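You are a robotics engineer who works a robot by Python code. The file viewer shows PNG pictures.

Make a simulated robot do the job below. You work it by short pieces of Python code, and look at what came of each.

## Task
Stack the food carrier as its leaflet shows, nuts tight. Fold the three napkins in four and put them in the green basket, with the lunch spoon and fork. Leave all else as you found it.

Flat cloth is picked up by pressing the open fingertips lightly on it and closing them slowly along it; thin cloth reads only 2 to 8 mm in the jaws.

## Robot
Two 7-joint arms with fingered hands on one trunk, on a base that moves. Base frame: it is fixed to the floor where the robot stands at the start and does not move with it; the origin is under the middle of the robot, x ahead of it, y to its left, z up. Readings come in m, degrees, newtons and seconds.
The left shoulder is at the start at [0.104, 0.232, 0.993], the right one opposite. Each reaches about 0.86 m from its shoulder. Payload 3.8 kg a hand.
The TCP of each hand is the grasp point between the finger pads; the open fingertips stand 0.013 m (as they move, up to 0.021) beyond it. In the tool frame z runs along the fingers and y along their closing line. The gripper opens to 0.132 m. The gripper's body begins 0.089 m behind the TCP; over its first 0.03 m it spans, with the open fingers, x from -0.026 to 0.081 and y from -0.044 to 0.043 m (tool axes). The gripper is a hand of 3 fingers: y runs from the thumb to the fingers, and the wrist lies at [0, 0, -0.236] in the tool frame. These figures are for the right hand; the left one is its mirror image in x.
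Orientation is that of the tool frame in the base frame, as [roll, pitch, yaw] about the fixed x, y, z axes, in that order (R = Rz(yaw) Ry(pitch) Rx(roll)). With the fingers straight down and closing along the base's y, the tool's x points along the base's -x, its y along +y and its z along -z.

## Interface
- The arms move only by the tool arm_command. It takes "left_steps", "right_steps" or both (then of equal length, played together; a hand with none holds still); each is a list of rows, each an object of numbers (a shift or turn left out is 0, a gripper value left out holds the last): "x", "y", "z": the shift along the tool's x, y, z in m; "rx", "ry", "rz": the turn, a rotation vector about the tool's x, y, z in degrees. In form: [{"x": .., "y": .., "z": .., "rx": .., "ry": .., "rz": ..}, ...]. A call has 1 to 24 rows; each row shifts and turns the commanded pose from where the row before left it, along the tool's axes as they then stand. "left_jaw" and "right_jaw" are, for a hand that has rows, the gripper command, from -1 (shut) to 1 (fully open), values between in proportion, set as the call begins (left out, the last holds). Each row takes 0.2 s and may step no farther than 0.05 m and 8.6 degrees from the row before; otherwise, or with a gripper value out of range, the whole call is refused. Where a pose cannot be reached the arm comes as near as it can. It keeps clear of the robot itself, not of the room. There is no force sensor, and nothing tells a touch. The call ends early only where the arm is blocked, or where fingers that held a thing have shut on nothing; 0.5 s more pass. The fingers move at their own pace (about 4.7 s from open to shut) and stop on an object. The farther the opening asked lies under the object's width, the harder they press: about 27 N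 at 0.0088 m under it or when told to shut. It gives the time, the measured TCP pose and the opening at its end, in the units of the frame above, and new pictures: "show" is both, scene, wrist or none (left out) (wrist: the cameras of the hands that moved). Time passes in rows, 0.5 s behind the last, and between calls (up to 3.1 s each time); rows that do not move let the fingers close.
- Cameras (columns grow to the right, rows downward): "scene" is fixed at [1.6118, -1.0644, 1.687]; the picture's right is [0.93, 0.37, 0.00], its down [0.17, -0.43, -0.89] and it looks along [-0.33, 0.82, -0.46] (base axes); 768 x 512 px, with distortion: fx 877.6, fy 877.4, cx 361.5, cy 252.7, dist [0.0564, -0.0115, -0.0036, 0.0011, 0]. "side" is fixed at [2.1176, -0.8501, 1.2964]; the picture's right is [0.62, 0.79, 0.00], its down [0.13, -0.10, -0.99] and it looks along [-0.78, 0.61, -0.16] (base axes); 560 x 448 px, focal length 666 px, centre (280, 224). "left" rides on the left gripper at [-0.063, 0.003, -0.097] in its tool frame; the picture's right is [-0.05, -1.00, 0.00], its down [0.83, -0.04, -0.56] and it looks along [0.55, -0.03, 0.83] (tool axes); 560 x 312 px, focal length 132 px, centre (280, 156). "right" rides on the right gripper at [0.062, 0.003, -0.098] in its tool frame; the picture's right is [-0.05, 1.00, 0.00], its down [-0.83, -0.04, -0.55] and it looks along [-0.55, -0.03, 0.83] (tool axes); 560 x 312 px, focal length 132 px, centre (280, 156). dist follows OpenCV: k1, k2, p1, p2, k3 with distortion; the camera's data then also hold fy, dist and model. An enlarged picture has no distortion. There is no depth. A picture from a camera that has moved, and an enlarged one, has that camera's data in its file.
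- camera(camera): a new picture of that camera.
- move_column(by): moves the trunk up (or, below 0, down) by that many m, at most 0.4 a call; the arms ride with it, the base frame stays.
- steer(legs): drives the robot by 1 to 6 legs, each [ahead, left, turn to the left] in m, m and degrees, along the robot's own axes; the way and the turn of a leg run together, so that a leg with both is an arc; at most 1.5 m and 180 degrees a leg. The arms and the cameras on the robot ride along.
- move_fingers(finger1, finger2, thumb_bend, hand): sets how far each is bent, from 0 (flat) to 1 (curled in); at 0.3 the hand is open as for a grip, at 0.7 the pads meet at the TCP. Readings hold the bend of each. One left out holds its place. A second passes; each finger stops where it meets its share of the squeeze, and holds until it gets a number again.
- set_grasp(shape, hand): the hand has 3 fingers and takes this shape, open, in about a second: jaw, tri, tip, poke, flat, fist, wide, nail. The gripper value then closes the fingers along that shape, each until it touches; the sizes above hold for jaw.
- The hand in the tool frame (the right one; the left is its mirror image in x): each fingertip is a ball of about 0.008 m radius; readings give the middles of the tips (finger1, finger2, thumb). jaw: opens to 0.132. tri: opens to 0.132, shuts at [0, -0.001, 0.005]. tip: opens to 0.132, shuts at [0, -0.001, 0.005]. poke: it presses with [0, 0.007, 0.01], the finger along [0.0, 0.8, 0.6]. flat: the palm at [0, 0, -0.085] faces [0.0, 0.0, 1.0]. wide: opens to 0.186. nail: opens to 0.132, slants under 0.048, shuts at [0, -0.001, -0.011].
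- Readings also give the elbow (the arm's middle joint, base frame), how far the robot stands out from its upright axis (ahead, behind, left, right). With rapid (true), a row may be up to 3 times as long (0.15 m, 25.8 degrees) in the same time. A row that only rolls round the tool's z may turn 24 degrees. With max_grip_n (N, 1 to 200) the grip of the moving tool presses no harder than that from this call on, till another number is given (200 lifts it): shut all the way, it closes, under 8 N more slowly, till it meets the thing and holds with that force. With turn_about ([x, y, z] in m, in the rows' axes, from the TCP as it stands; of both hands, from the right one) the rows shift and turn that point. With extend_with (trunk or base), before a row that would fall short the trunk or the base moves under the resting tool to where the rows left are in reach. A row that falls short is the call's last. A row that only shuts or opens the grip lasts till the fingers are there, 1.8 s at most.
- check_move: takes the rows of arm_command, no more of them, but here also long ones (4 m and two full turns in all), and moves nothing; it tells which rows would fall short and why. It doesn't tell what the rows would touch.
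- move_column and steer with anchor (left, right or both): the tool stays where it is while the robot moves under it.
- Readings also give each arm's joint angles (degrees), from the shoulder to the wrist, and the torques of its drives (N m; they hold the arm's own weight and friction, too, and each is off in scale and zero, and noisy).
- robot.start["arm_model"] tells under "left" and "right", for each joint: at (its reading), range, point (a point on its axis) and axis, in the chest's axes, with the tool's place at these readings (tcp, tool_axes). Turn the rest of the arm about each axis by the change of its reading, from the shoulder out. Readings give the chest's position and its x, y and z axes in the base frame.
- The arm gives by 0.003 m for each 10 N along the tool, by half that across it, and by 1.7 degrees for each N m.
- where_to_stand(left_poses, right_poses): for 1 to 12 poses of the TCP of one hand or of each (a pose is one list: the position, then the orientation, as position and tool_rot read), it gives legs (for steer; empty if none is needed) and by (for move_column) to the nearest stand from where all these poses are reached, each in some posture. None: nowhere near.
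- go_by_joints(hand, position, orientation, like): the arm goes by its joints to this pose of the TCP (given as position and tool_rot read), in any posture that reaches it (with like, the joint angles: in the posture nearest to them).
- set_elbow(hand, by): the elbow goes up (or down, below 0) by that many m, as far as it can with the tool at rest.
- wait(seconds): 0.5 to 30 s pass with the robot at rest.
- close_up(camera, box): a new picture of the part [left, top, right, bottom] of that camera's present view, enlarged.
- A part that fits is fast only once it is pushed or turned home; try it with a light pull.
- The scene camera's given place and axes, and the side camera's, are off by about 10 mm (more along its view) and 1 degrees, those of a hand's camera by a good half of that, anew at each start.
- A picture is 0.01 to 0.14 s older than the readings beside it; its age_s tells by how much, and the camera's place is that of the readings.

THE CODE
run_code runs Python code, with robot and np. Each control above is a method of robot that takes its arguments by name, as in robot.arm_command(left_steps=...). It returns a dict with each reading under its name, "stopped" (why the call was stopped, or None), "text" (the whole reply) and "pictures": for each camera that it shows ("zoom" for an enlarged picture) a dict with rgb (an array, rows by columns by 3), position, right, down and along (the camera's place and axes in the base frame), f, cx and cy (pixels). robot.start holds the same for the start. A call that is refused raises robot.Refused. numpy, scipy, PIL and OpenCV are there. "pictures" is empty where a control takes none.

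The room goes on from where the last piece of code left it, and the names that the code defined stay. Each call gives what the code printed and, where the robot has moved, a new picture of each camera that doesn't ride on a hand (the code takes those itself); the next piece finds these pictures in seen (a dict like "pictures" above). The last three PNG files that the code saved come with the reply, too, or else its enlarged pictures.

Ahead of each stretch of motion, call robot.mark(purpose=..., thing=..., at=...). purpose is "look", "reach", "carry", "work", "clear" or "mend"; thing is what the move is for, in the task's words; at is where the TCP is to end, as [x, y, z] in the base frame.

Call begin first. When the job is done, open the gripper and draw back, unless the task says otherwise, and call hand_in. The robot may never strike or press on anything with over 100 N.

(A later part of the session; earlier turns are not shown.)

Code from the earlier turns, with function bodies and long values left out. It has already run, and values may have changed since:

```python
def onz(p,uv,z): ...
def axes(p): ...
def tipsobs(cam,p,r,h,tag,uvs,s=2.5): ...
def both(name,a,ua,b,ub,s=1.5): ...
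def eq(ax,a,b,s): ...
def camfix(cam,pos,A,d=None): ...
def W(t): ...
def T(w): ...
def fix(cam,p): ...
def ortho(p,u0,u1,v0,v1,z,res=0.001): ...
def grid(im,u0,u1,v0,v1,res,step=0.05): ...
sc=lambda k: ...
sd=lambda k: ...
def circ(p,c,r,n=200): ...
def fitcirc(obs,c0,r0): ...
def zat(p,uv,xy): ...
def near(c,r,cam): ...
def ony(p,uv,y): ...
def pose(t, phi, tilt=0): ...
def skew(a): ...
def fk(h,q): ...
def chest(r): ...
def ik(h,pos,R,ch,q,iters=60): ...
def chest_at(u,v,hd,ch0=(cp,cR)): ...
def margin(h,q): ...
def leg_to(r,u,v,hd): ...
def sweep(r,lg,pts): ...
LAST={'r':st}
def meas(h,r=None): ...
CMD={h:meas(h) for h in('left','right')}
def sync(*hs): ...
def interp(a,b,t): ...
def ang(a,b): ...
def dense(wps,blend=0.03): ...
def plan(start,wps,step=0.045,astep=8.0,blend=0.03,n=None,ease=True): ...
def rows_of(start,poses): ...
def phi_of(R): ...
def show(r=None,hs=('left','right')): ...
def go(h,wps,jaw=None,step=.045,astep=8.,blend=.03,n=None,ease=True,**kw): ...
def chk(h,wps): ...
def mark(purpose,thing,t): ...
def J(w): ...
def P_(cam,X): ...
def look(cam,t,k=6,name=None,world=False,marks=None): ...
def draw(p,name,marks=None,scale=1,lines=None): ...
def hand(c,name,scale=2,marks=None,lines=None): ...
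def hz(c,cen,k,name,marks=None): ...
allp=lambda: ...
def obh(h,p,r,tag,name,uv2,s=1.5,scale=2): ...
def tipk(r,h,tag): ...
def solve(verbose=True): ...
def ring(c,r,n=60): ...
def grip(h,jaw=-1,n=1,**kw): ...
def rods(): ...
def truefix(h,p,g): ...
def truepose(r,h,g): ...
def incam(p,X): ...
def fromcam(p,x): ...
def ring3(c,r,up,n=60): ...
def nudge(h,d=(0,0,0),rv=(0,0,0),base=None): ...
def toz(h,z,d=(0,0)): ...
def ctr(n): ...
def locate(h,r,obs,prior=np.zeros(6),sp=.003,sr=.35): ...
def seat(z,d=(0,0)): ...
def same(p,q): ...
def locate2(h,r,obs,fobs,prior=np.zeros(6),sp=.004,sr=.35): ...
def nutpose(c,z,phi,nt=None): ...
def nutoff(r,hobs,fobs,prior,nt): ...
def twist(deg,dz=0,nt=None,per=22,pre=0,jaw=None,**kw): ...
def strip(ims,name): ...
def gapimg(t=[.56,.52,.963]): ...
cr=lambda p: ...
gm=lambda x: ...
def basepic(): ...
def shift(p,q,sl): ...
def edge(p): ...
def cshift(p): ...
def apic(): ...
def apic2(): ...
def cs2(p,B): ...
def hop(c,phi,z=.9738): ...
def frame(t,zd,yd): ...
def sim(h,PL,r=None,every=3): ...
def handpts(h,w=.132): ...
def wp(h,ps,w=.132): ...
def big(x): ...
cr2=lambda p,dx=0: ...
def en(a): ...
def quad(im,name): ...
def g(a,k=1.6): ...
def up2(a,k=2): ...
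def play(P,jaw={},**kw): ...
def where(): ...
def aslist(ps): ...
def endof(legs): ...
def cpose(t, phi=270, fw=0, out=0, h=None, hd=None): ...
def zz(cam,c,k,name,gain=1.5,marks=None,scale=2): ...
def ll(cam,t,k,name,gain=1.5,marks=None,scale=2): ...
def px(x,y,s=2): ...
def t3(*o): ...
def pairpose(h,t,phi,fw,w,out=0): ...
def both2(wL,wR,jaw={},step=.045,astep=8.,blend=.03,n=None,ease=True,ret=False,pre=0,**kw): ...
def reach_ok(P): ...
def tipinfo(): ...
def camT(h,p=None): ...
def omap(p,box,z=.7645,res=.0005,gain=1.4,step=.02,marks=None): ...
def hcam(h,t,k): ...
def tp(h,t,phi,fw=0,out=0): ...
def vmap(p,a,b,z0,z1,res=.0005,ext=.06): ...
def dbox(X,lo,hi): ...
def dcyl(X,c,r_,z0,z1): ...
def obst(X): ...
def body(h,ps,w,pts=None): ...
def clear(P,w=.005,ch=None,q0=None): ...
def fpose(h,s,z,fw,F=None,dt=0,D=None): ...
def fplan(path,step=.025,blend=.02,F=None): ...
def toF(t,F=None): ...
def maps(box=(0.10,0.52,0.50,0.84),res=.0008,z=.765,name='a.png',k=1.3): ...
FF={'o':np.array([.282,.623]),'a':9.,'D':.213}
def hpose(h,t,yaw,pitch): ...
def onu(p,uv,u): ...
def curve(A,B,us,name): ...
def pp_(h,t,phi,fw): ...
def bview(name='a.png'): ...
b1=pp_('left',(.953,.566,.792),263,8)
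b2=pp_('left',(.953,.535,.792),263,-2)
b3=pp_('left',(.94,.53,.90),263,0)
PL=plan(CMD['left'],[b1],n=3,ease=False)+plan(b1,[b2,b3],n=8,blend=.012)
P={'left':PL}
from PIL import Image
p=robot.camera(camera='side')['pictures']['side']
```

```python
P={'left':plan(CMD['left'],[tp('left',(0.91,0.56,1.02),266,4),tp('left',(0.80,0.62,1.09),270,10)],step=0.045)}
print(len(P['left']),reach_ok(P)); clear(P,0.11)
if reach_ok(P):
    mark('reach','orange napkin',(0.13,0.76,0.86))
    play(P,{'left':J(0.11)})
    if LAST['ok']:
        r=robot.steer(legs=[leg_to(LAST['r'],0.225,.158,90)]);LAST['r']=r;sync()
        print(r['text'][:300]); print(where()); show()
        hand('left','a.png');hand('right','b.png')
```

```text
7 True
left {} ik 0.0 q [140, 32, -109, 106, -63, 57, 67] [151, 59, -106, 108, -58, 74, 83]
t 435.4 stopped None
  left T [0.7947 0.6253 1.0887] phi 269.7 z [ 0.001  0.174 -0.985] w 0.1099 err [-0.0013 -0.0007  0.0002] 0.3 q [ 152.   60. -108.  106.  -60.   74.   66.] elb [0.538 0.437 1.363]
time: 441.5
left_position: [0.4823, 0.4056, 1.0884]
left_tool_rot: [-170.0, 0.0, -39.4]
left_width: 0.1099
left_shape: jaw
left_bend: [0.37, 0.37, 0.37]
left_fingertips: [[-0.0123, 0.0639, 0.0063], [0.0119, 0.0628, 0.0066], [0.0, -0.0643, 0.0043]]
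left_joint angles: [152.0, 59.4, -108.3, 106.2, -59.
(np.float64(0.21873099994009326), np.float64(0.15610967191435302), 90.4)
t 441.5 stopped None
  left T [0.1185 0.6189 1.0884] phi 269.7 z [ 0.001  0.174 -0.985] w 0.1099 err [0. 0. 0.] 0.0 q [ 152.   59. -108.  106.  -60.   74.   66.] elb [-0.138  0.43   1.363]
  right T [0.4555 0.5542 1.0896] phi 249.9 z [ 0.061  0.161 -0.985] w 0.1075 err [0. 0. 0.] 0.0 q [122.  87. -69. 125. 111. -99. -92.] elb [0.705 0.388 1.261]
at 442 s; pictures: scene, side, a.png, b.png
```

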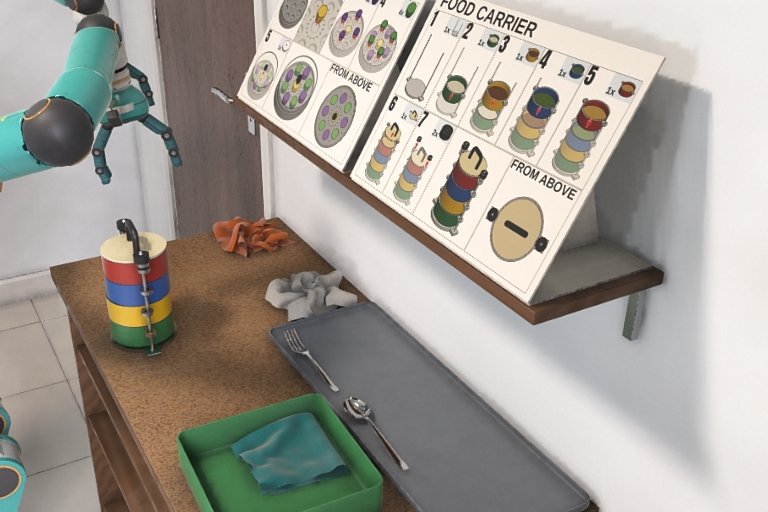

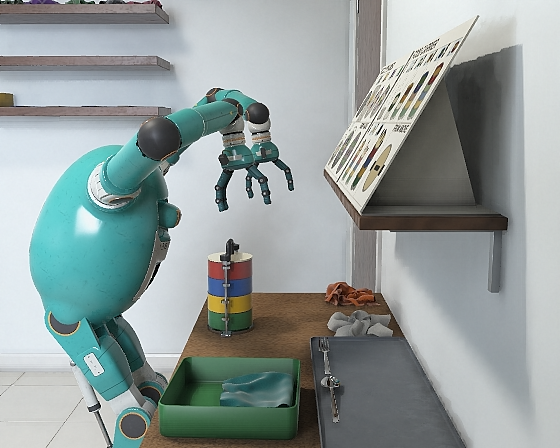

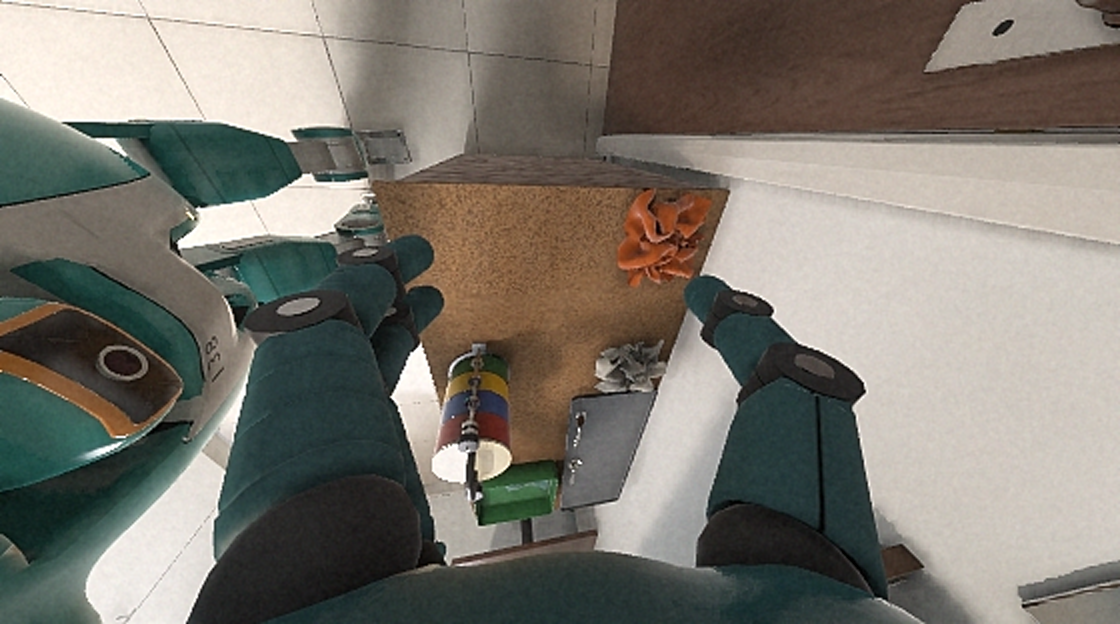

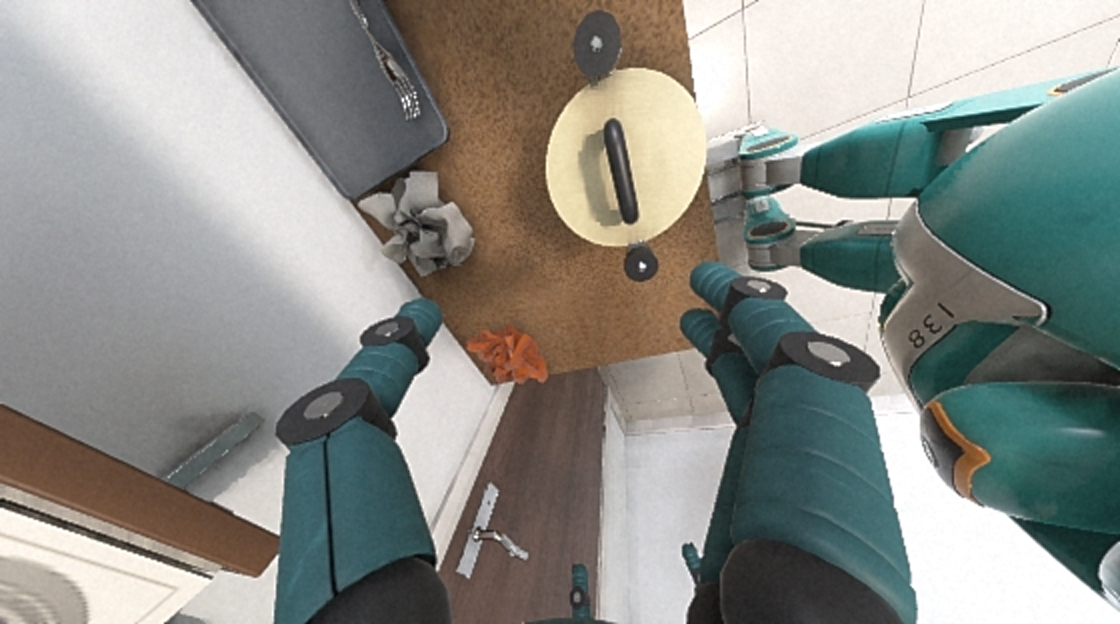

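```python
o_s=ll('scene',(0.2,0.86,0.78),8,'a.png',1.3)
o_d=ll('side',(0.2,0.86,0.78),8,'b.png',1.4)
o_l=ll('left',(0.2,0.86,0.78),5,'c.png',1.4)
```

```text
at 442 s; pictures: a.png, b.png, c.png
```

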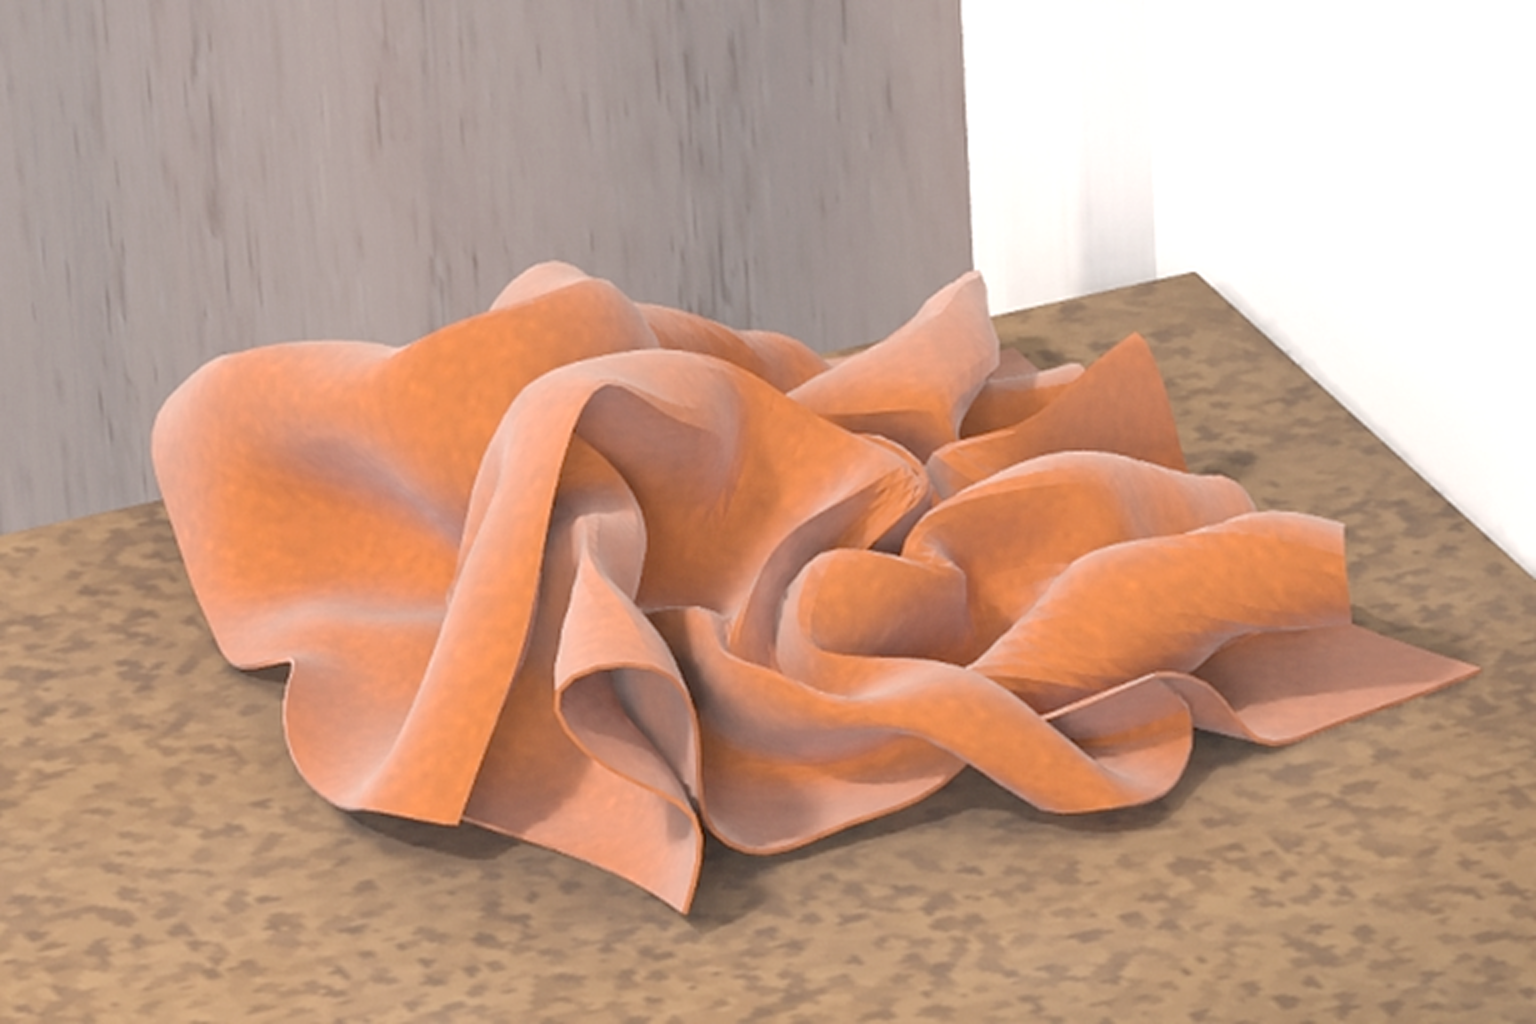

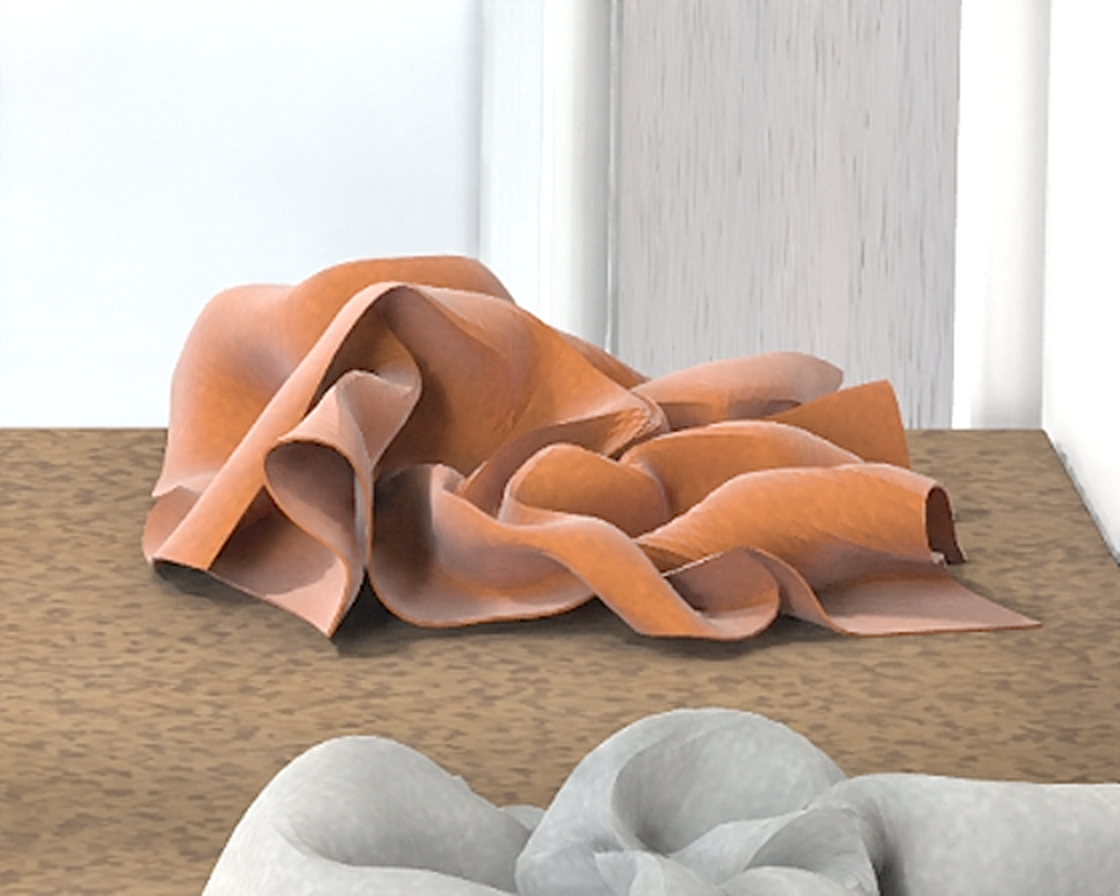

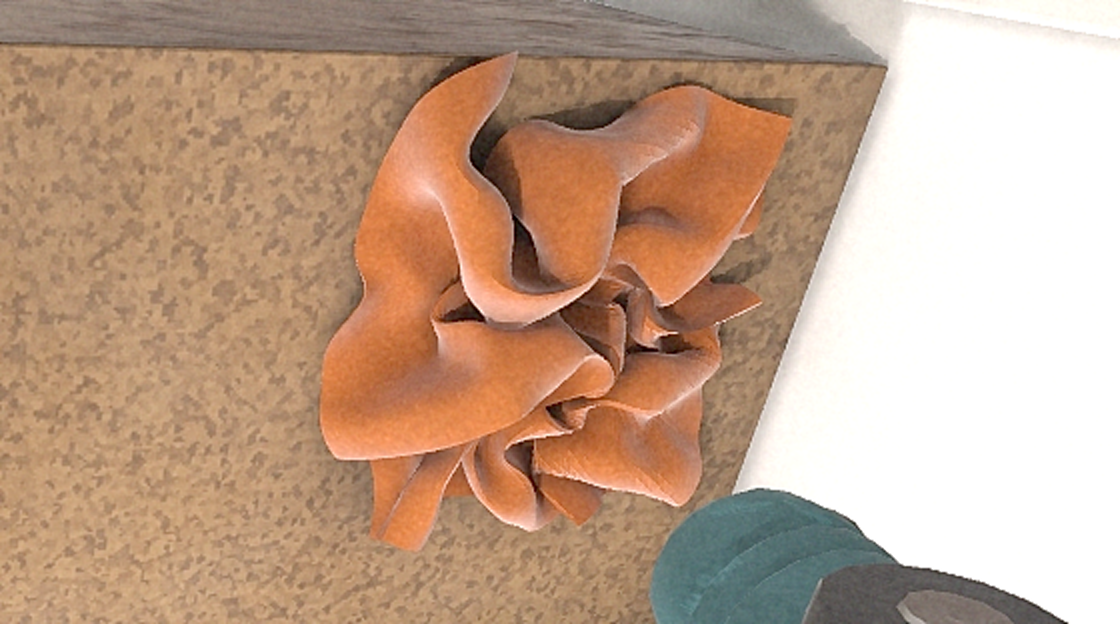

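```python
P=both2([tp('left',(0.125,0.71,0.96),270,13),tp('left',(0.125,0.765,0.865),270,15)],
        [tp('right',(0.36,0.63,1.07),262,12),tp('right',(0.305,0.71,0.96),270,14),tp('right',(0.295,0.765,0.865),270,15)],ret=True)
print(len(P['left']),reach_ok(P)); clear(P,0.11)
```

```text
10 True
left {} ik 0.0 q [124, 41, -117, 81, -77, 51, 61] [150, 59, -109, 106, -61, 73, 66]
right {'carrier': (0.062, 0, 0), 'shelf': (0.073, 8, 25)} ik 0.0 q [105, 44, -83, 83, 79, -98, -115] [122, 83, -69, 123, 109, -74, -93]
hands 0.094
at 442 s; pictures: scene, side
```

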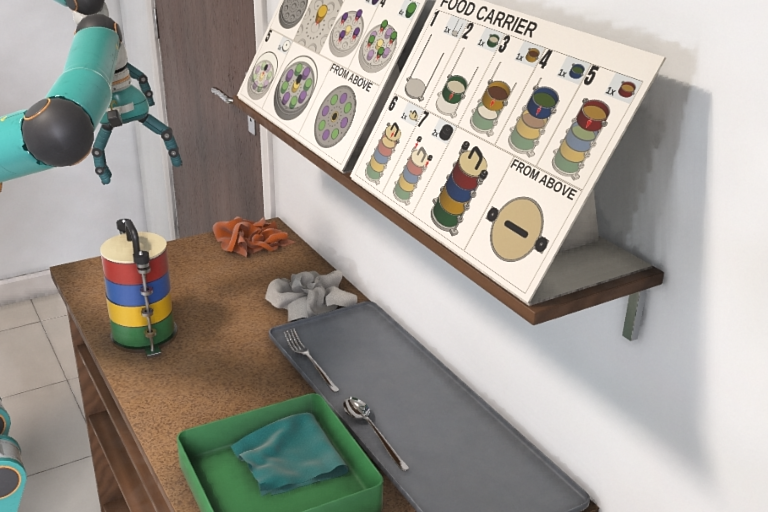

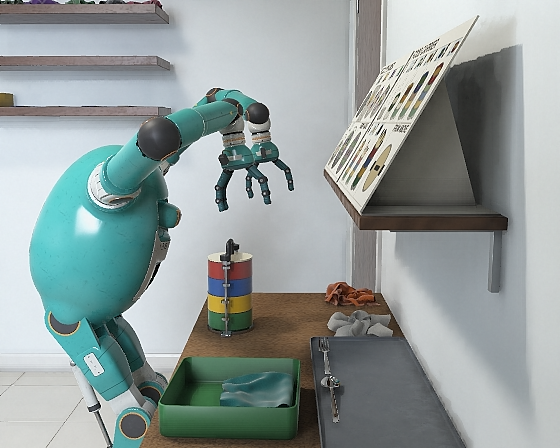

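```python
mark('reach','orange napkin',(0.2,0.765,0.865))
play(P,{'left':J(0.08),'right':J(0.08)})
o_l=ll('left',(0.18,0.82,0.78),2.6,'a.png',1.3)
o_r=ll('right',(0.24,0.82,0.78),2.6,'b.png',1.3)
```

```text
t 444.0 stopped None
  left T [0.1214 0.7713 0.8633] phi 269.8 z [ 0.003  0.255 -0.967] w 0.0788 err [ 0.0004  0.0003 -0.0002] 0.3 q [ 124.   41. -116.   81.  -78.   52.   61.] elb [-0.073  0.529  1.228]
  right T [0.2926 0.7639 0.8652] phi 270.0 z [ 0.002  0.257 -0.966] w 0.0791 err [ 0.0006 -0.0001 -0.0002] 0.1 q [ 105.   44.  -83.   83.   79.  -74. -115.] elb [0.538 0.539 1.142]
at 444 s; pictures: scene, side, a.png, b.png
```

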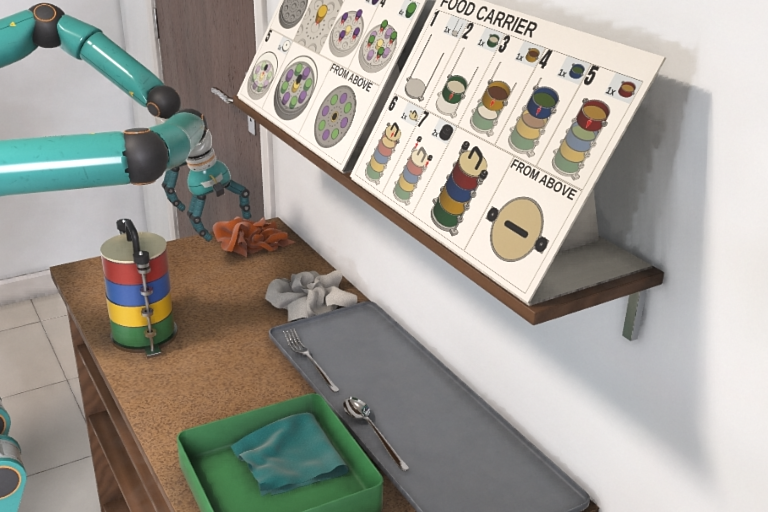

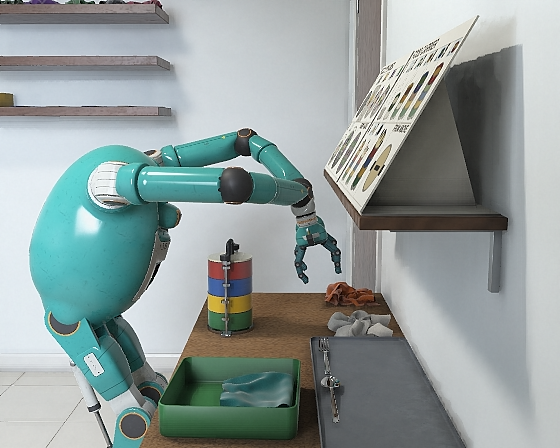

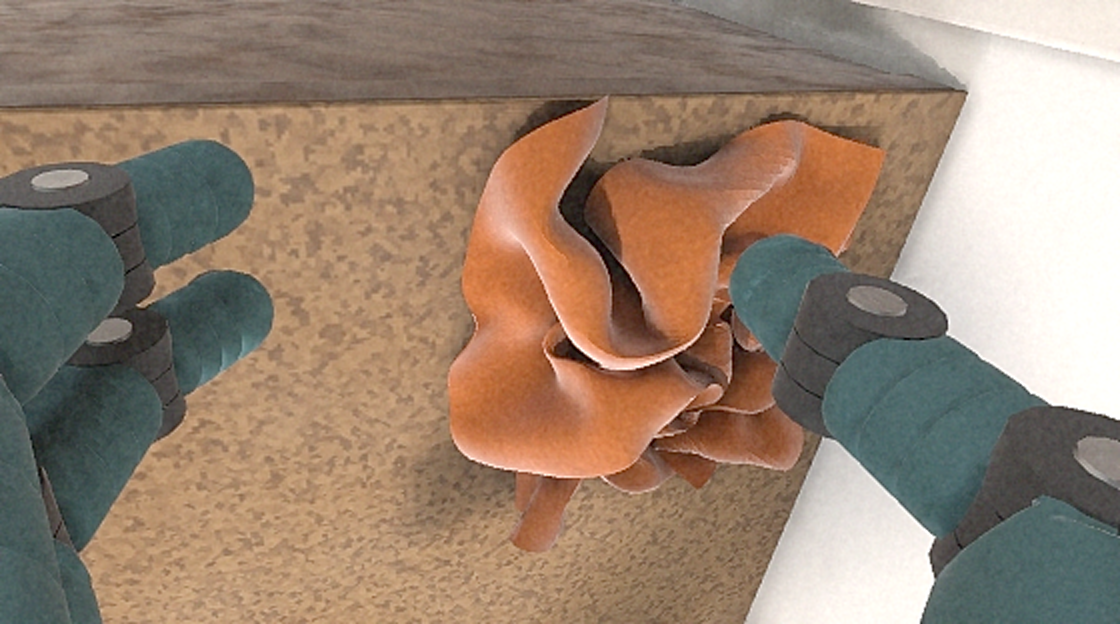

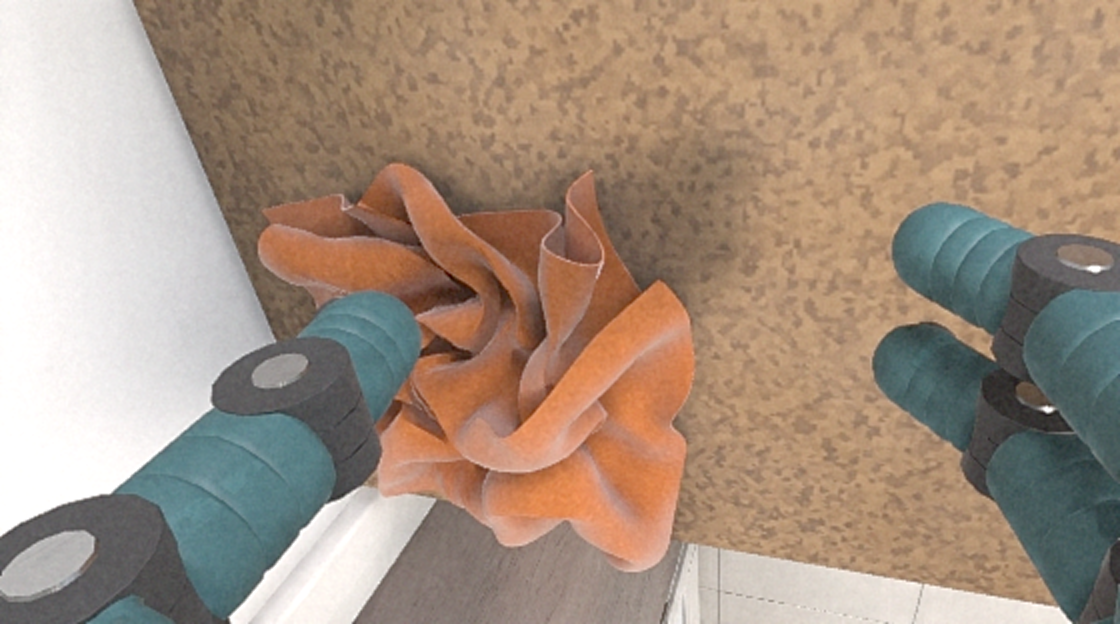

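```python
print(px(688,912,2))
print('FR',t3((o_s,px(688,912)),(o_d,px(332,637)),(o_r,px(590,170))))
print('loop',t3((o_s,px(600,672)),(o_d,px(310,437)),(o_r,px(575,262))))
print('pleat',t3((o_s,px(460,824)),(o_d,px(210,570)),(o_r,px(660,283))))
print('BR',t3((o_s,px(1478,668)),(o_d,px(1040,625)),(o_r,px(264,211))))
maps((0.09,0.31,0.75,0.90),res=0.0004,z=0.768)
```

```text
(343.75, 455.75)
[0.2844 0.8108 0.766 ] [0.0011, 0.0005, 0.001]
FR [0.2844 0.8108 0.766 ]
[0.2699 0.8061 0.799 ] [0.001, 0.0018, 0.0015]
loop [0.2699 0.8061 0.799 ]
[0.2482 0.7904 0.7685] [0.0018, 0.0006, 0.0018]
pleat [0.2482 0.7904 0.7685]
[0.2615 0.9438 0.7625] [0.0009, 0.0007, 0.0004]
BR [0.2615 0.9438 0.7625]
at 444 s; pictures: a.png
```

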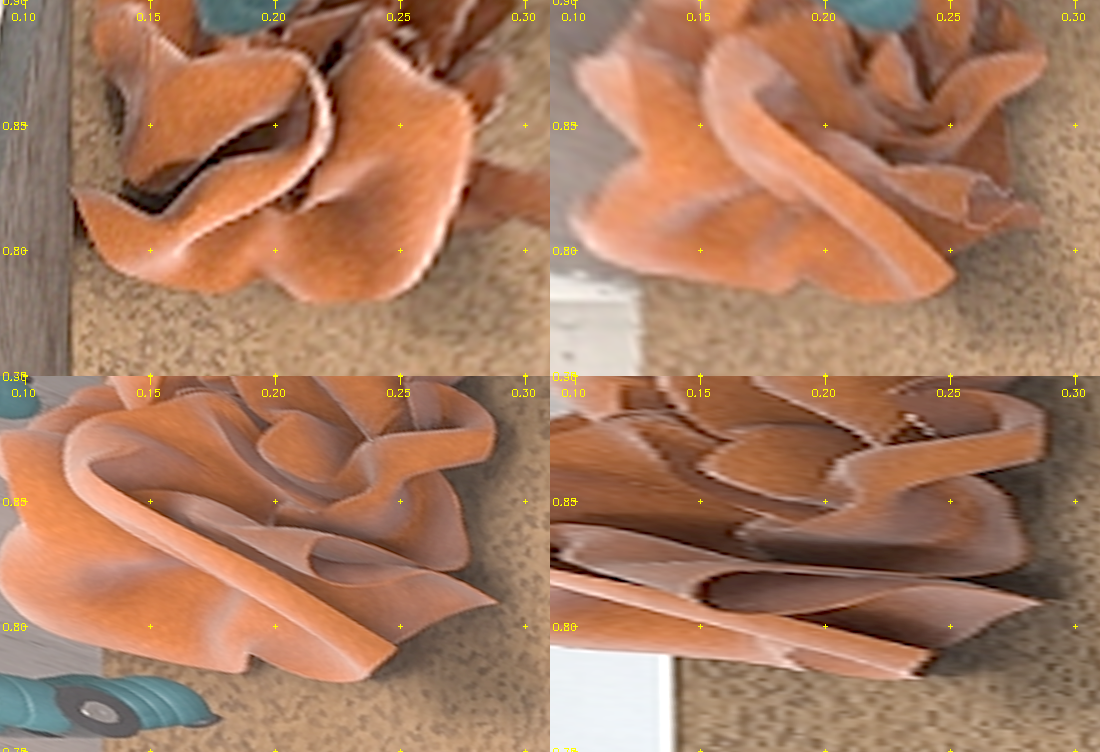

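```python
o_l2=ll('left',(0.15,0.815,0.78),6,'a.png',1.4)
o_r2=ll('right',(0.265,0.81,0.78),6,'b.png',1.4)
o_r3=ll('right',(0.16,0.81,0.78),6,'c.png',1.3)
print(camT('left'),camT('right'))
```

```text
{'position': array([0.515 , 0.5303, 0.959 ]), 'right': array([0.5714, 0.7801, 0.2548]), 'down': array([ 0.5761, -0.6024,  0.5524]), 'along': array([ 0.5844, -0.1689, -0.7937]), 'f': 132.1, 'cx': 280.0, 'cy': 156.0, 'age_s': 0.049, 'rgb': array([[[235, 221, 211],
        [247, 237, 223],
        [250, 238, 225],
        ...,
        [ 91,  68,  57],
        [ 88,  64,  54],
        [ 94,  67,  58]],

       [[252, 240, 224],
        [250, 239, 224],
        [248, 237, 223],
        ...,
        [ 91,  68,  58],
        [ 91,  67,  56],
        [ 95,  71,  60]],

       [[255, 243, 226],
        [249, 239, 223],
        [248, 237, 224],
        ...,
        [ 92,  70,  59],
        [ 88,  67,  55],
        [ 95,  72,  62]],

       ...,

       [[230, 228, 221],
        [235, 230, 226],
        [237, 230, 226],
        ...,
        [208, 199, 196],
        [209, 203, 194],
        [208, 198, 194]],

       [[231, 227, 221],
        [235, 230, 224],
        [231, 226, 218],
        ...,
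        [208, 199, 195],
        [207, 201, 195],
        [207, 200, 196]],

       [[237, 232, 223],
        [242, 234, 229],
        [234, 229, 221],
        ...,
        [209, 202, 194],
        [209, 206, 198],
        [211, 204, 198]]], shape=(312, 560, 3), dtype=uint8)} {'position': array([0.7453, 0.3451, 0.9571]), 'right': array([-0.6508, -0.7149, -0.2556]), 'down': array([-0.7092,  0.4521,  0.5411]), 'along': array([-0.2713,  0.5334, -0.8012]), 'f': 132.1, 'cx': 280.0, 'cy': 156.0, 'age_s': 0.047, 'rgb': array([[[216, 211, 209],
        [223, 218, 215],
        [224, 220, 215],
        ...,
        [126,  94,  67],
        [123,  92,  65],
        [119,  89,  64]],

       [[224, 218, 217],
        [224, 218, 217],
        [223, 218, 215],
        ...,
        [123,  93,  67],
        [119,  89,  63],
        [123,  91,  66]],

       [[224, 217, 214],
        [225, 221, 218],
        [226, 221, 217],
        ...,
        [122,  93,  67],
        [116,  86,  59],
        [116,  86,  60]],

       ...,

       [[217, 213, 210],
        [216, 213, 210],
        [222, 217, 212],
        ...,
        [236, 240, 247],
        [238, 240, 247],
        [240, 240, 247]],

       [[217, 212, 209],
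        [219, 212, 211],
        [221, 214, 212],
        ...,
        [237, 242, 248],
        [238, 241, 247],
        [237, 240, 247]],

       [[216, 212, 207],
        [216, 208, 208],
        [216, 211, 210],
        ...,
        [237, 243, 247],
        [239, 244, 246],
        [239, 242, 248]]], shape=(312, 560, 3), dtype=uint8)}
at 444 s; pictures: a.png, b.png, c.png
```

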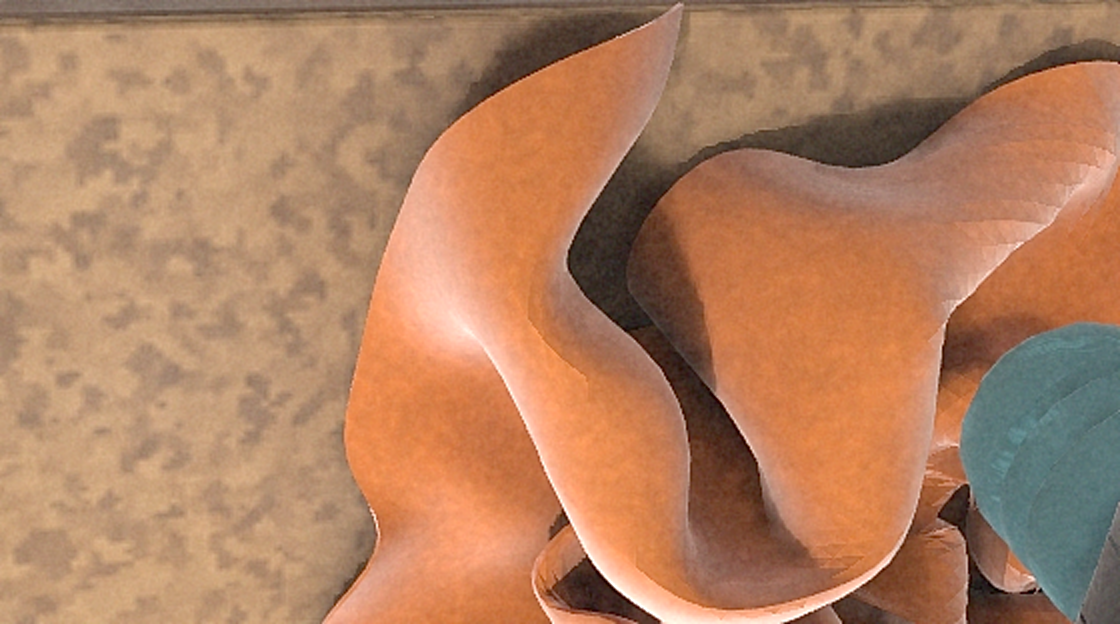

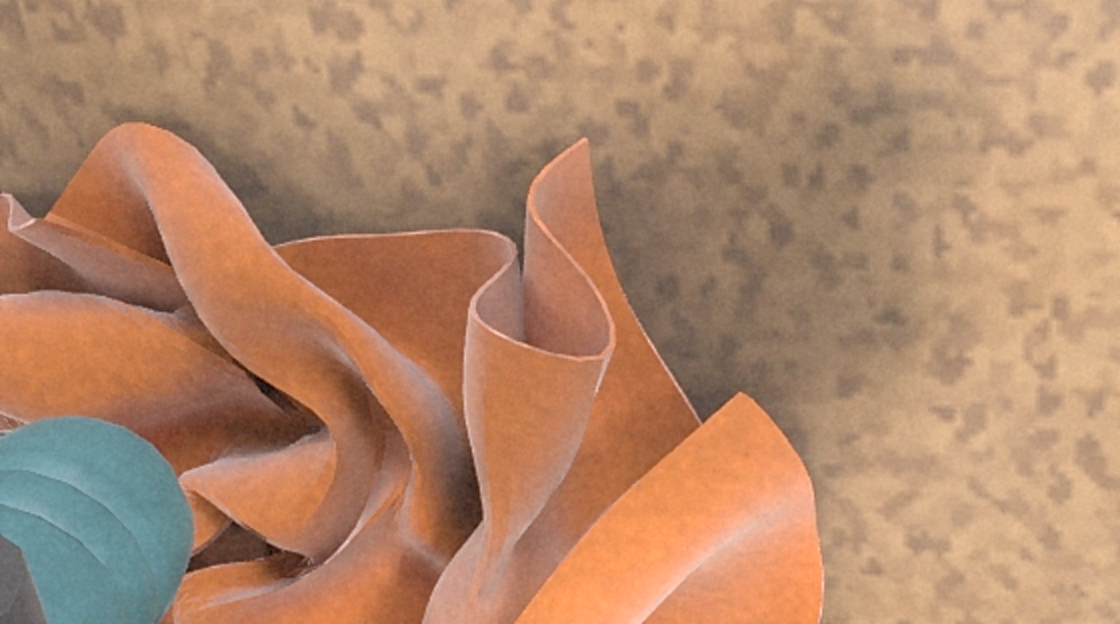

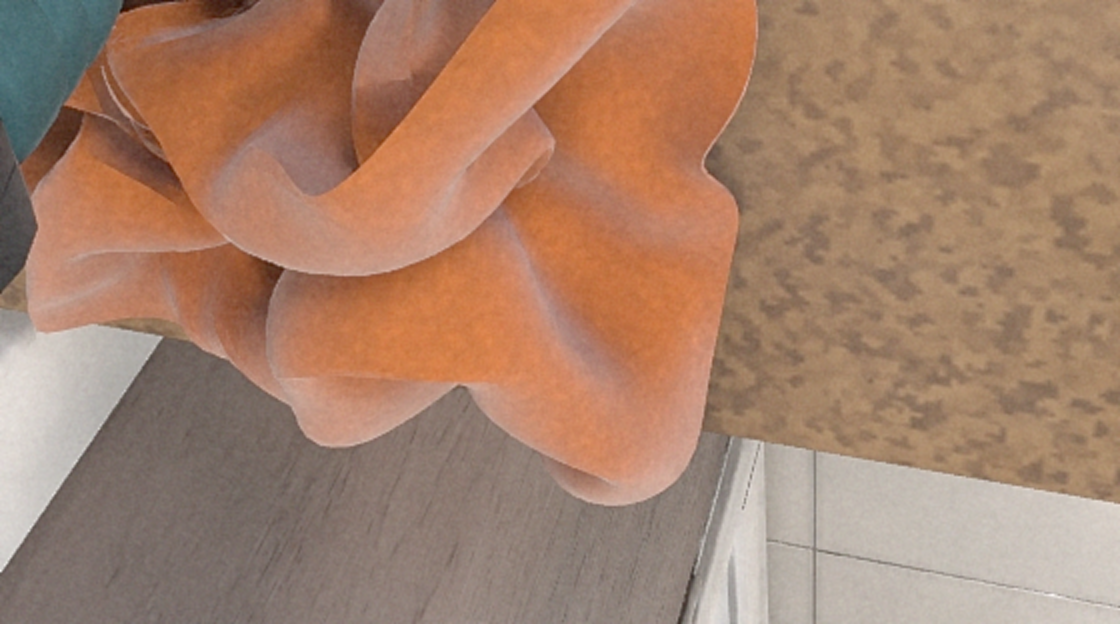

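```python
def rayT(p,uv):
    d=np.array(p['along'])+(uv[0]-p['cx'])/p['f']*np.array(p['right'])+(uv[1]-p['cy'])/p['f']*np.array(p['down'])
    o=T(np.array(p['position'])); e=T(np.array(p['position'])+d/np.linalg.norm(d))
    return o,e-o
def curve(pts,n=40):
    pts=np.array(pts,float); return np.concatenate([np.linspace(pts[i],pts[i+1],n,endpoint=False) for i in range(len(pts)-1)])
def match(pa,A,pb,B):
    Bc=curve(B); rb=[rayT(pb,px(*b)) for b in Bc]
    for a in A:
        o,d=rayT(pa,px(*a)); out=[]
        for (o2,d2) in rb:
            n=np.cross(d,d2); s=np.dot(o2-o,n)/np.linalg.norm(n)
            t=np.dot(np.cross(o2-o,d2),n)/np.dot(n,n); out.append((s,t))
        out=np.array(out); idx=np.where(np.sign(out[:-1,0])!=np.sign(out[1:,0]))[0]
        if len(idx)==0: idx=[np.argmin(abs(out[:,0]))]
        print(a,[( (o+d*out[i,1]).round(4).tolist(),round(float(out[i,0]),4),Bc[i].astype(int).tolist()) for i in idx])
A=[(682,5),(560,65),(470,112),(425,155),(385,250),(360,350),(345,430),(360,490),(378,530)]
print('vs scene'); match(o_l2,A,o_s,[(290,660),(235,666),(190,560),(152,440),(170,390),(220,355),(300,342)])
print('vs right'); match(o_l2,A,o_r3,[(707,165),(738,210),(720,330),(700,440),(670,487),(620,505),(570,493),(545,455)])
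print('vs side'); match(o_l2,A,o_d,[(152,495),(168,440),(175,370),(205,305),(240,286)])
for z in (0.765,0.775,0.785): print(z,[T(onz(o_l2,px(*a),z)).round(3).tolist() if False else np.round(onz(o_l2,px(*a),z),3).tolist() for a in [(682,5),(650,110),(570,255),(630,330),(630,280),(740,150)]])
print('FR edge'); A=[(585,140),(530,195),(560,255),(612,325),(570,358),(472,305),(515,255),(480,232)]
match(o_r2,A,o_s,[(688,912),(702,850),(690,810),(600,760),(558,705),(590,672),(660,672),(692,720),(700,800),(720,840),(770,852),(900,805)])
match(o_r2,[(600,230),(625,300),(700,420)],o_s,[(688,912),(620,870),(540,840),(465,820)])
```

```text
vs scene
(682, 5) [([0.1107, 0.8259, 0.7802], -0.0047, [298, 342])]
(560, 65) [([0.1168, 0.8106, 0.7818], -0.0, [242, 351])]
(470, 112) [([0.122, 0.7999, 0.7819], -0.0002, [185, 379])]
(425, 155) [([0.1272, 0.7948, 0.7815], -0.0001, [165, 402])]
(385, 250) [([0.1534, 0.7992, 0.7491], 0.0001, [273, 661]), ([0.138, 0.7897, 0.7839], -0.0, [158, 422])]
(360, 350) [([0.1658, 0.7943, 0.7557], 0.0001, [269, 662]), ([0.1488, 0.7858, 0.7886], -0.0001, [156, 427])]
(345, 430) [([0.1759, 0.7911, 0.7611], 0.0, [270, 662]), ([0.1571, 0.7831, 0.7932], -0.0001, [157, 425])]
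(360, 490) [([0.1617, 0.7836, 0.7999], -0.0001, [168, 395])]
(378, 530) [([0.1653, 0.785, 0.8036], -0.0, [185, 379])]
vs right
(682, 5) [([0.1117, 0.8277, 0.7765], -0.0089, [545, 455])]
(560, 65) [([0.1164, 0.8101, 0.7832], -0.0, [575, 494])]
(470, 112) [([0.1208, 0.7987, 0.7856], -0.0002, [631, 500])]
(425, 155) [([0.1255, 0.7934, 0.7861], -0.0001, [657, 491])]
(385, 250) [([0.1357, 0.7883, 0.7891], -0.0001, [679, 472])]
(360, 350) [([0.1465, 0.7847, 0.793], -0.0001, [691, 452])]
(345, 430) [([0.1549, 0.7822, 0.7971], -0.0001, [699, 441])]
(360, 490) [([0.1588, 0.7824, 0.8045], -0.0, [685, 462])]
(378, 530) [([0.1607, 0.7831, 0.8104], -0.0001, [671, 484])]
vs side
(682, 5) [([0.1066, 0.8189, 0.795], -0.0162, [239, 286])]
(560, 65) [([0.1139, 0.807, 0.7911], -0.0035, [239, 286])]
(470, 112) [([0.1199, 0.7978, 0.7882], -0.0001, [210, 302])]
(425, 155) [([0.1263, 0.7941, 0.7839], -0.0001, [193, 331])]
(385, 250) [([0.1394, 0.7906, 0.7807], -0.0002, [178, 363])]
(360, 350) [([0.1543, 0.7886, 0.778], -0.0001, [172, 396])]
(345, 430) [([0.1671, 0.7874, 0.7761], -0.0001, [169, 422])]
(360, 490) [([0.1717, 0.7877, 0.7842], -0.0, [173, 387])]
(378, 530) [([0.1743, 0.7887, 0.7903], -0.0001, [179, 360])]
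0.765 [[0.615, 0.574, 0.765], [0.624, 0.564, 0.765], [0.634, 0.544, 0.765], [0.65, 0.544, 0.765], [0.643, 0.548, 0.765], [0.637, 0.571, 0.765]]
0.775 [[0.609, 0.572, 0.775], [0.618, 0.562, 0.775], [0.627, 0.543, 0.775], [0.643, 0.544, 0.775], [0.636, 0.548, 0.775], [0.631, 0.569, 0.775]]
0.785 [[0.604, 0.57, 0.785], [0.612, 0.561, 0.785], [0.621, 0.543, 0.785], [0.636, 0.544, 0.785], [0.63, 0.547, 0.785], [0.625, 0.567, 0.785]]
FR edge
(585, 140) [([0.2956, 0.7978, 0.7966], 0.0002, [613, 767]), ([0.3024, 0.7911, 0.8143], -0.0001, [578, 684])]
(530, 195) [([0.2766, 0.8171, 0.7687], -0.0001, [699, 860]), ([0.2824, 0.8114, 0.782], 0.0002, [674, 801]), ([0.2948, 0.7992, 0.8109], -0.0002, [612, 672])]
(560, 255) [([0.2751, 0.8077, 0.7835], 0.0002, [629, 776]), ([0.2859, 0.7984, 0.8064], -0.0, [586, 676])]
(612, 325) [([0.2717, 0.7973, 0.7951], 0.0019, [558, 705])]
(570, 358) [([0.2566, 0.8106, 0.777], 0.0, [600, 760]), ([0.2662, 0.8037, 0.7941], -0.0, [572, 690])]
(472, 305) [([0.2732, 0.8153, 0.7952], -0.0, [668, 685]), ([0.2675, 0.8206, 0.7843], 0.0001, [693, 730]), ([0.2522, 0.8347, 0.7551], -0.0, [753, 848])]
(515, 255) [([0.2687, 0.8194, 0.7711], -0.0, [692, 819]), ([0.2697, 0.8185, 0.7731], 0.0002, [690, 810]), ([0.2851, 0.8043, 0.8053], -0.0001, [623, 672])]
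(480, 232) [([0.2878, 0.8079, 0.8057], -0.0002, [654, 672]), ([0.2799, 0.816, 0.7885], 0.0001, [694, 746]), ([0.2691, 0.8269, 0.7651], -0.0001, [745, 846])]
(600, 230) [([0.2706, 0.8088, 0.7654], 0.0001, [630, 876])]
(625, 300) [([0.2593, 0.8066, 0.7637], 0.0, [586, 857])]
(700, 420) [([0.2399, 0.797, 0.7628], 0.0002, [472, 822])]
at 444 s; pictures: none, as the robot has not moved
```

```python
for z in (0.77,0.785): print(z,[T(onz(o_l2,px(*a),z)).round(3).tolist() for a in [(682,5),(650,110),(570,255),(630,330),(630,280),(680,180),(740,150),(880,165)]])
def dirv(phi): return np.array([np.cos(np.radians(phi)),np.sin(np.radians(phi)),0])
fL=np.array([0.133,0.806,0.7745]); phL=272
fR=np.array([0.262,0.812,0.7765]); phR=295
wL=[pairpose('left',fL+0.05*dirv(phL)+[0,0,0.03],phL,30,0.05),pairpose('left',fL+0.035*dirv(phL)+[0,0,0.003],phL,35,0.05)]
wR=[pairpose('right',fR+0.05*dirv(phR)+[0,0,0.03],phR-5,30,0.05),pairpose('right',fR+0.032*dirv(phR)+[0,0,0.003],phR,35,0.05)]
P=both2(wL,wR,ret=True,step=0.03)
print(len(P['left']),reach_ok(P)); clear(P,0.05)
for h in P:
    for p,R in P[h]: print(h,T(p).round(3),(T(p+R@np.array([0,-0.033,0.004]))).round(3))
```

```text
0.77 [[0.114, 0.831, 0.77], [0.127, 0.828, 0.77], [0.146, 0.82, 0.77], [0.158, 0.83, 0.77], [0.151, 0.829, 0.77], [0.137, 0.834, 0.77], [0.133, 0.842, 0.77], [0.136, 0.864, 0.77]]
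0.785 [[0.109, 0.824, 0.785], [0.122, 0.821, 0.785], [0.14, 0.813, 0.785], [0.151, 0.823, 0.785], [0.144, 0.822, 0.785], [0.131, 0.827, 0.785], [0.127, 0.834, 0.785], [0.13, 0.854, 0.785]]
6 True
left {} ik 0.0001 q [122, 33, -127, 82, -119, 39, 65] [125, 41, -117, 88, -81, 49, 105]
right {'carrier': (0.031, 5, 30), 'shelf': (0.079, 0, 25)} ik 0.0 q [95, 44, -87, 84, 56, -71, -126] [104, 46, -83, 88, 77, -47, -116]
hands 0.088
left [0.122 0.773 0.858] [0.122 0.806 0.864]
left [0.125 0.778 0.846] [0.124 0.811 0.855]
left [0.127 0.784 0.834] [0.127 0.815 0.845]
left [0.129 0.79  0.821] [0.128 0.82  0.834]
left [0.13  0.797 0.806] [0.128 0.827 0.821]
left [0.129 0.801 0.799] [0.128 0.83  0.815]
right [0.289 0.767 0.861] [0.288 0.8   0.866]
right [0.284 0.774 0.851] [0.28  0.806 0.859]
right [0.278 0.781 0.841] [0.271 0.812 0.851]
right [0.273 0.789 0.829] [0.263 0.818 0.842]
right [0.266 0.798 0.813] [0.254 0.826 0.828]
right [0.262 0.804 0.803] [0.25  0.83  0.819]
at 444 s; pictures: scene, side
```

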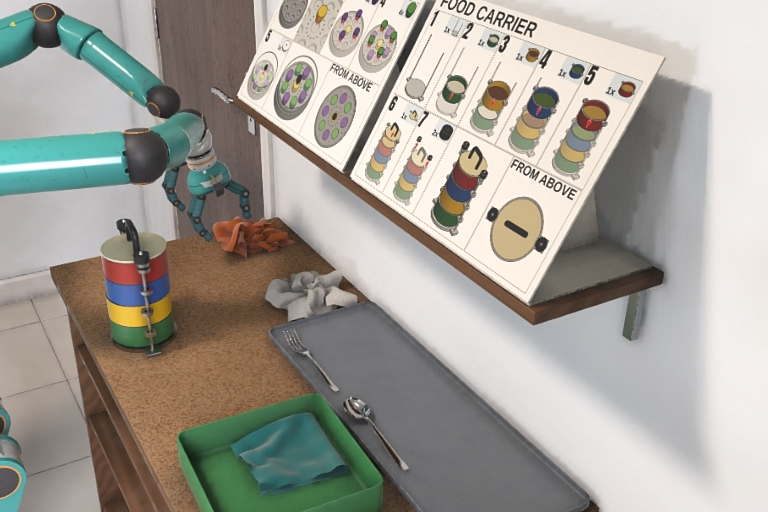

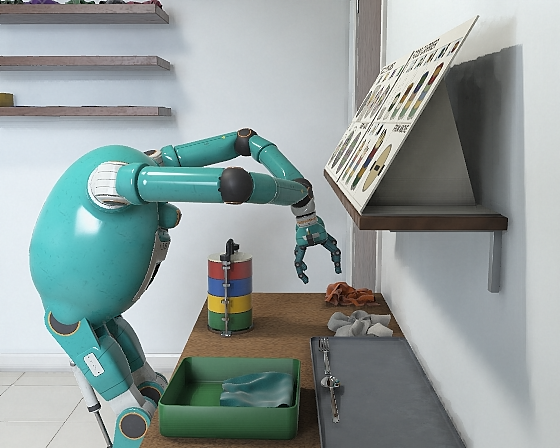

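```python
mark('reach','orange napkin',(0.262,0.804,0.80))
r=robot.set_elbow(hand='right',by=0.07);LAST['r']=r; show(hs=('right',))
P=both2(wL,wR,ret=True,step=0.03)
clear(P,0.05)
if reach_ok(P):
    play(P,{'left':J(0.05),'right':J(0.05)}); tipinfo()
    o_l=ll('left',(0.135,0.805,0.78),3.2,'a.png',1.4)
    o_r=ll('right',(0.265,0.805,0.78),3.2,'b.png',1.4)
    o_d=ll('side',(0.2,0.81,0.79),9,'c.png',1.4)
```

```text
t 445.3 stopped None
  right T [0.293  0.7641 0.8656] phi 269.8 z [ 0.003  0.259 -0.966] w 0.0791 err [0.001  0.0001 0.0002] 0.2 q [ 120.   42. -107.   83.   95.  -58. -114.] elb [0.512 0.537 1.211]
left {} ik 0.0001 q [122, 33, -127, 83, -119, 39, 65] [125, 41, -117, 88, -81, 49, 105]
right {'carrier': (0.067, 5, 27), 'shelf': (0.076, 0, 25)} ik 0.0 q [112, 42, -112, 84, 61, -56, -115] [120, 43, -108, 88, 92, -33, -112]
hands 0.088
t 446.9 stopped None
  left T [0.1303 0.8011 0.7993] phi 272.0 z [-0.014  0.573 -0.819] w 0.0502 err [ 0.0009 -0.0001  0.0003] 0.4 q [ 119.   35. -124.   87. -120.   42.  103.] elb [-0.05   0.541  1.192]
  right T [0.2626 0.8037 0.8028] phi 295.1 z [-0.244  0.521 -0.818] w 0.0497 err [ 0.0003 -0.0002 -0.0001] 0.1 q [ 111.   43. -110.   86.   61.  -33. -113.] elb [0.529 0.541 1.159]
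left [[0.1234, 0.7716, 0.7783], [0.1471, 0.7711, 0.7774], [0.1334, 0.8253, 0.8167]] [17.94, 3.76, 5.2, -2.51, -0.23, 0.2, 0.06] [0.55, 0.55, 0.55]
right [[0.2868, 0.7877, 0.779], [0.2648, 0.7784, 0.7799], [0.252, 0.8316, 0.8185]] [21.35, 4.8, 6.36, -1.91, -0.27, 0.19, -0.05] [0.55, 0.55, 0.55]
at 447 s; pictures: scene, side, a.png, b.png, c.png
```

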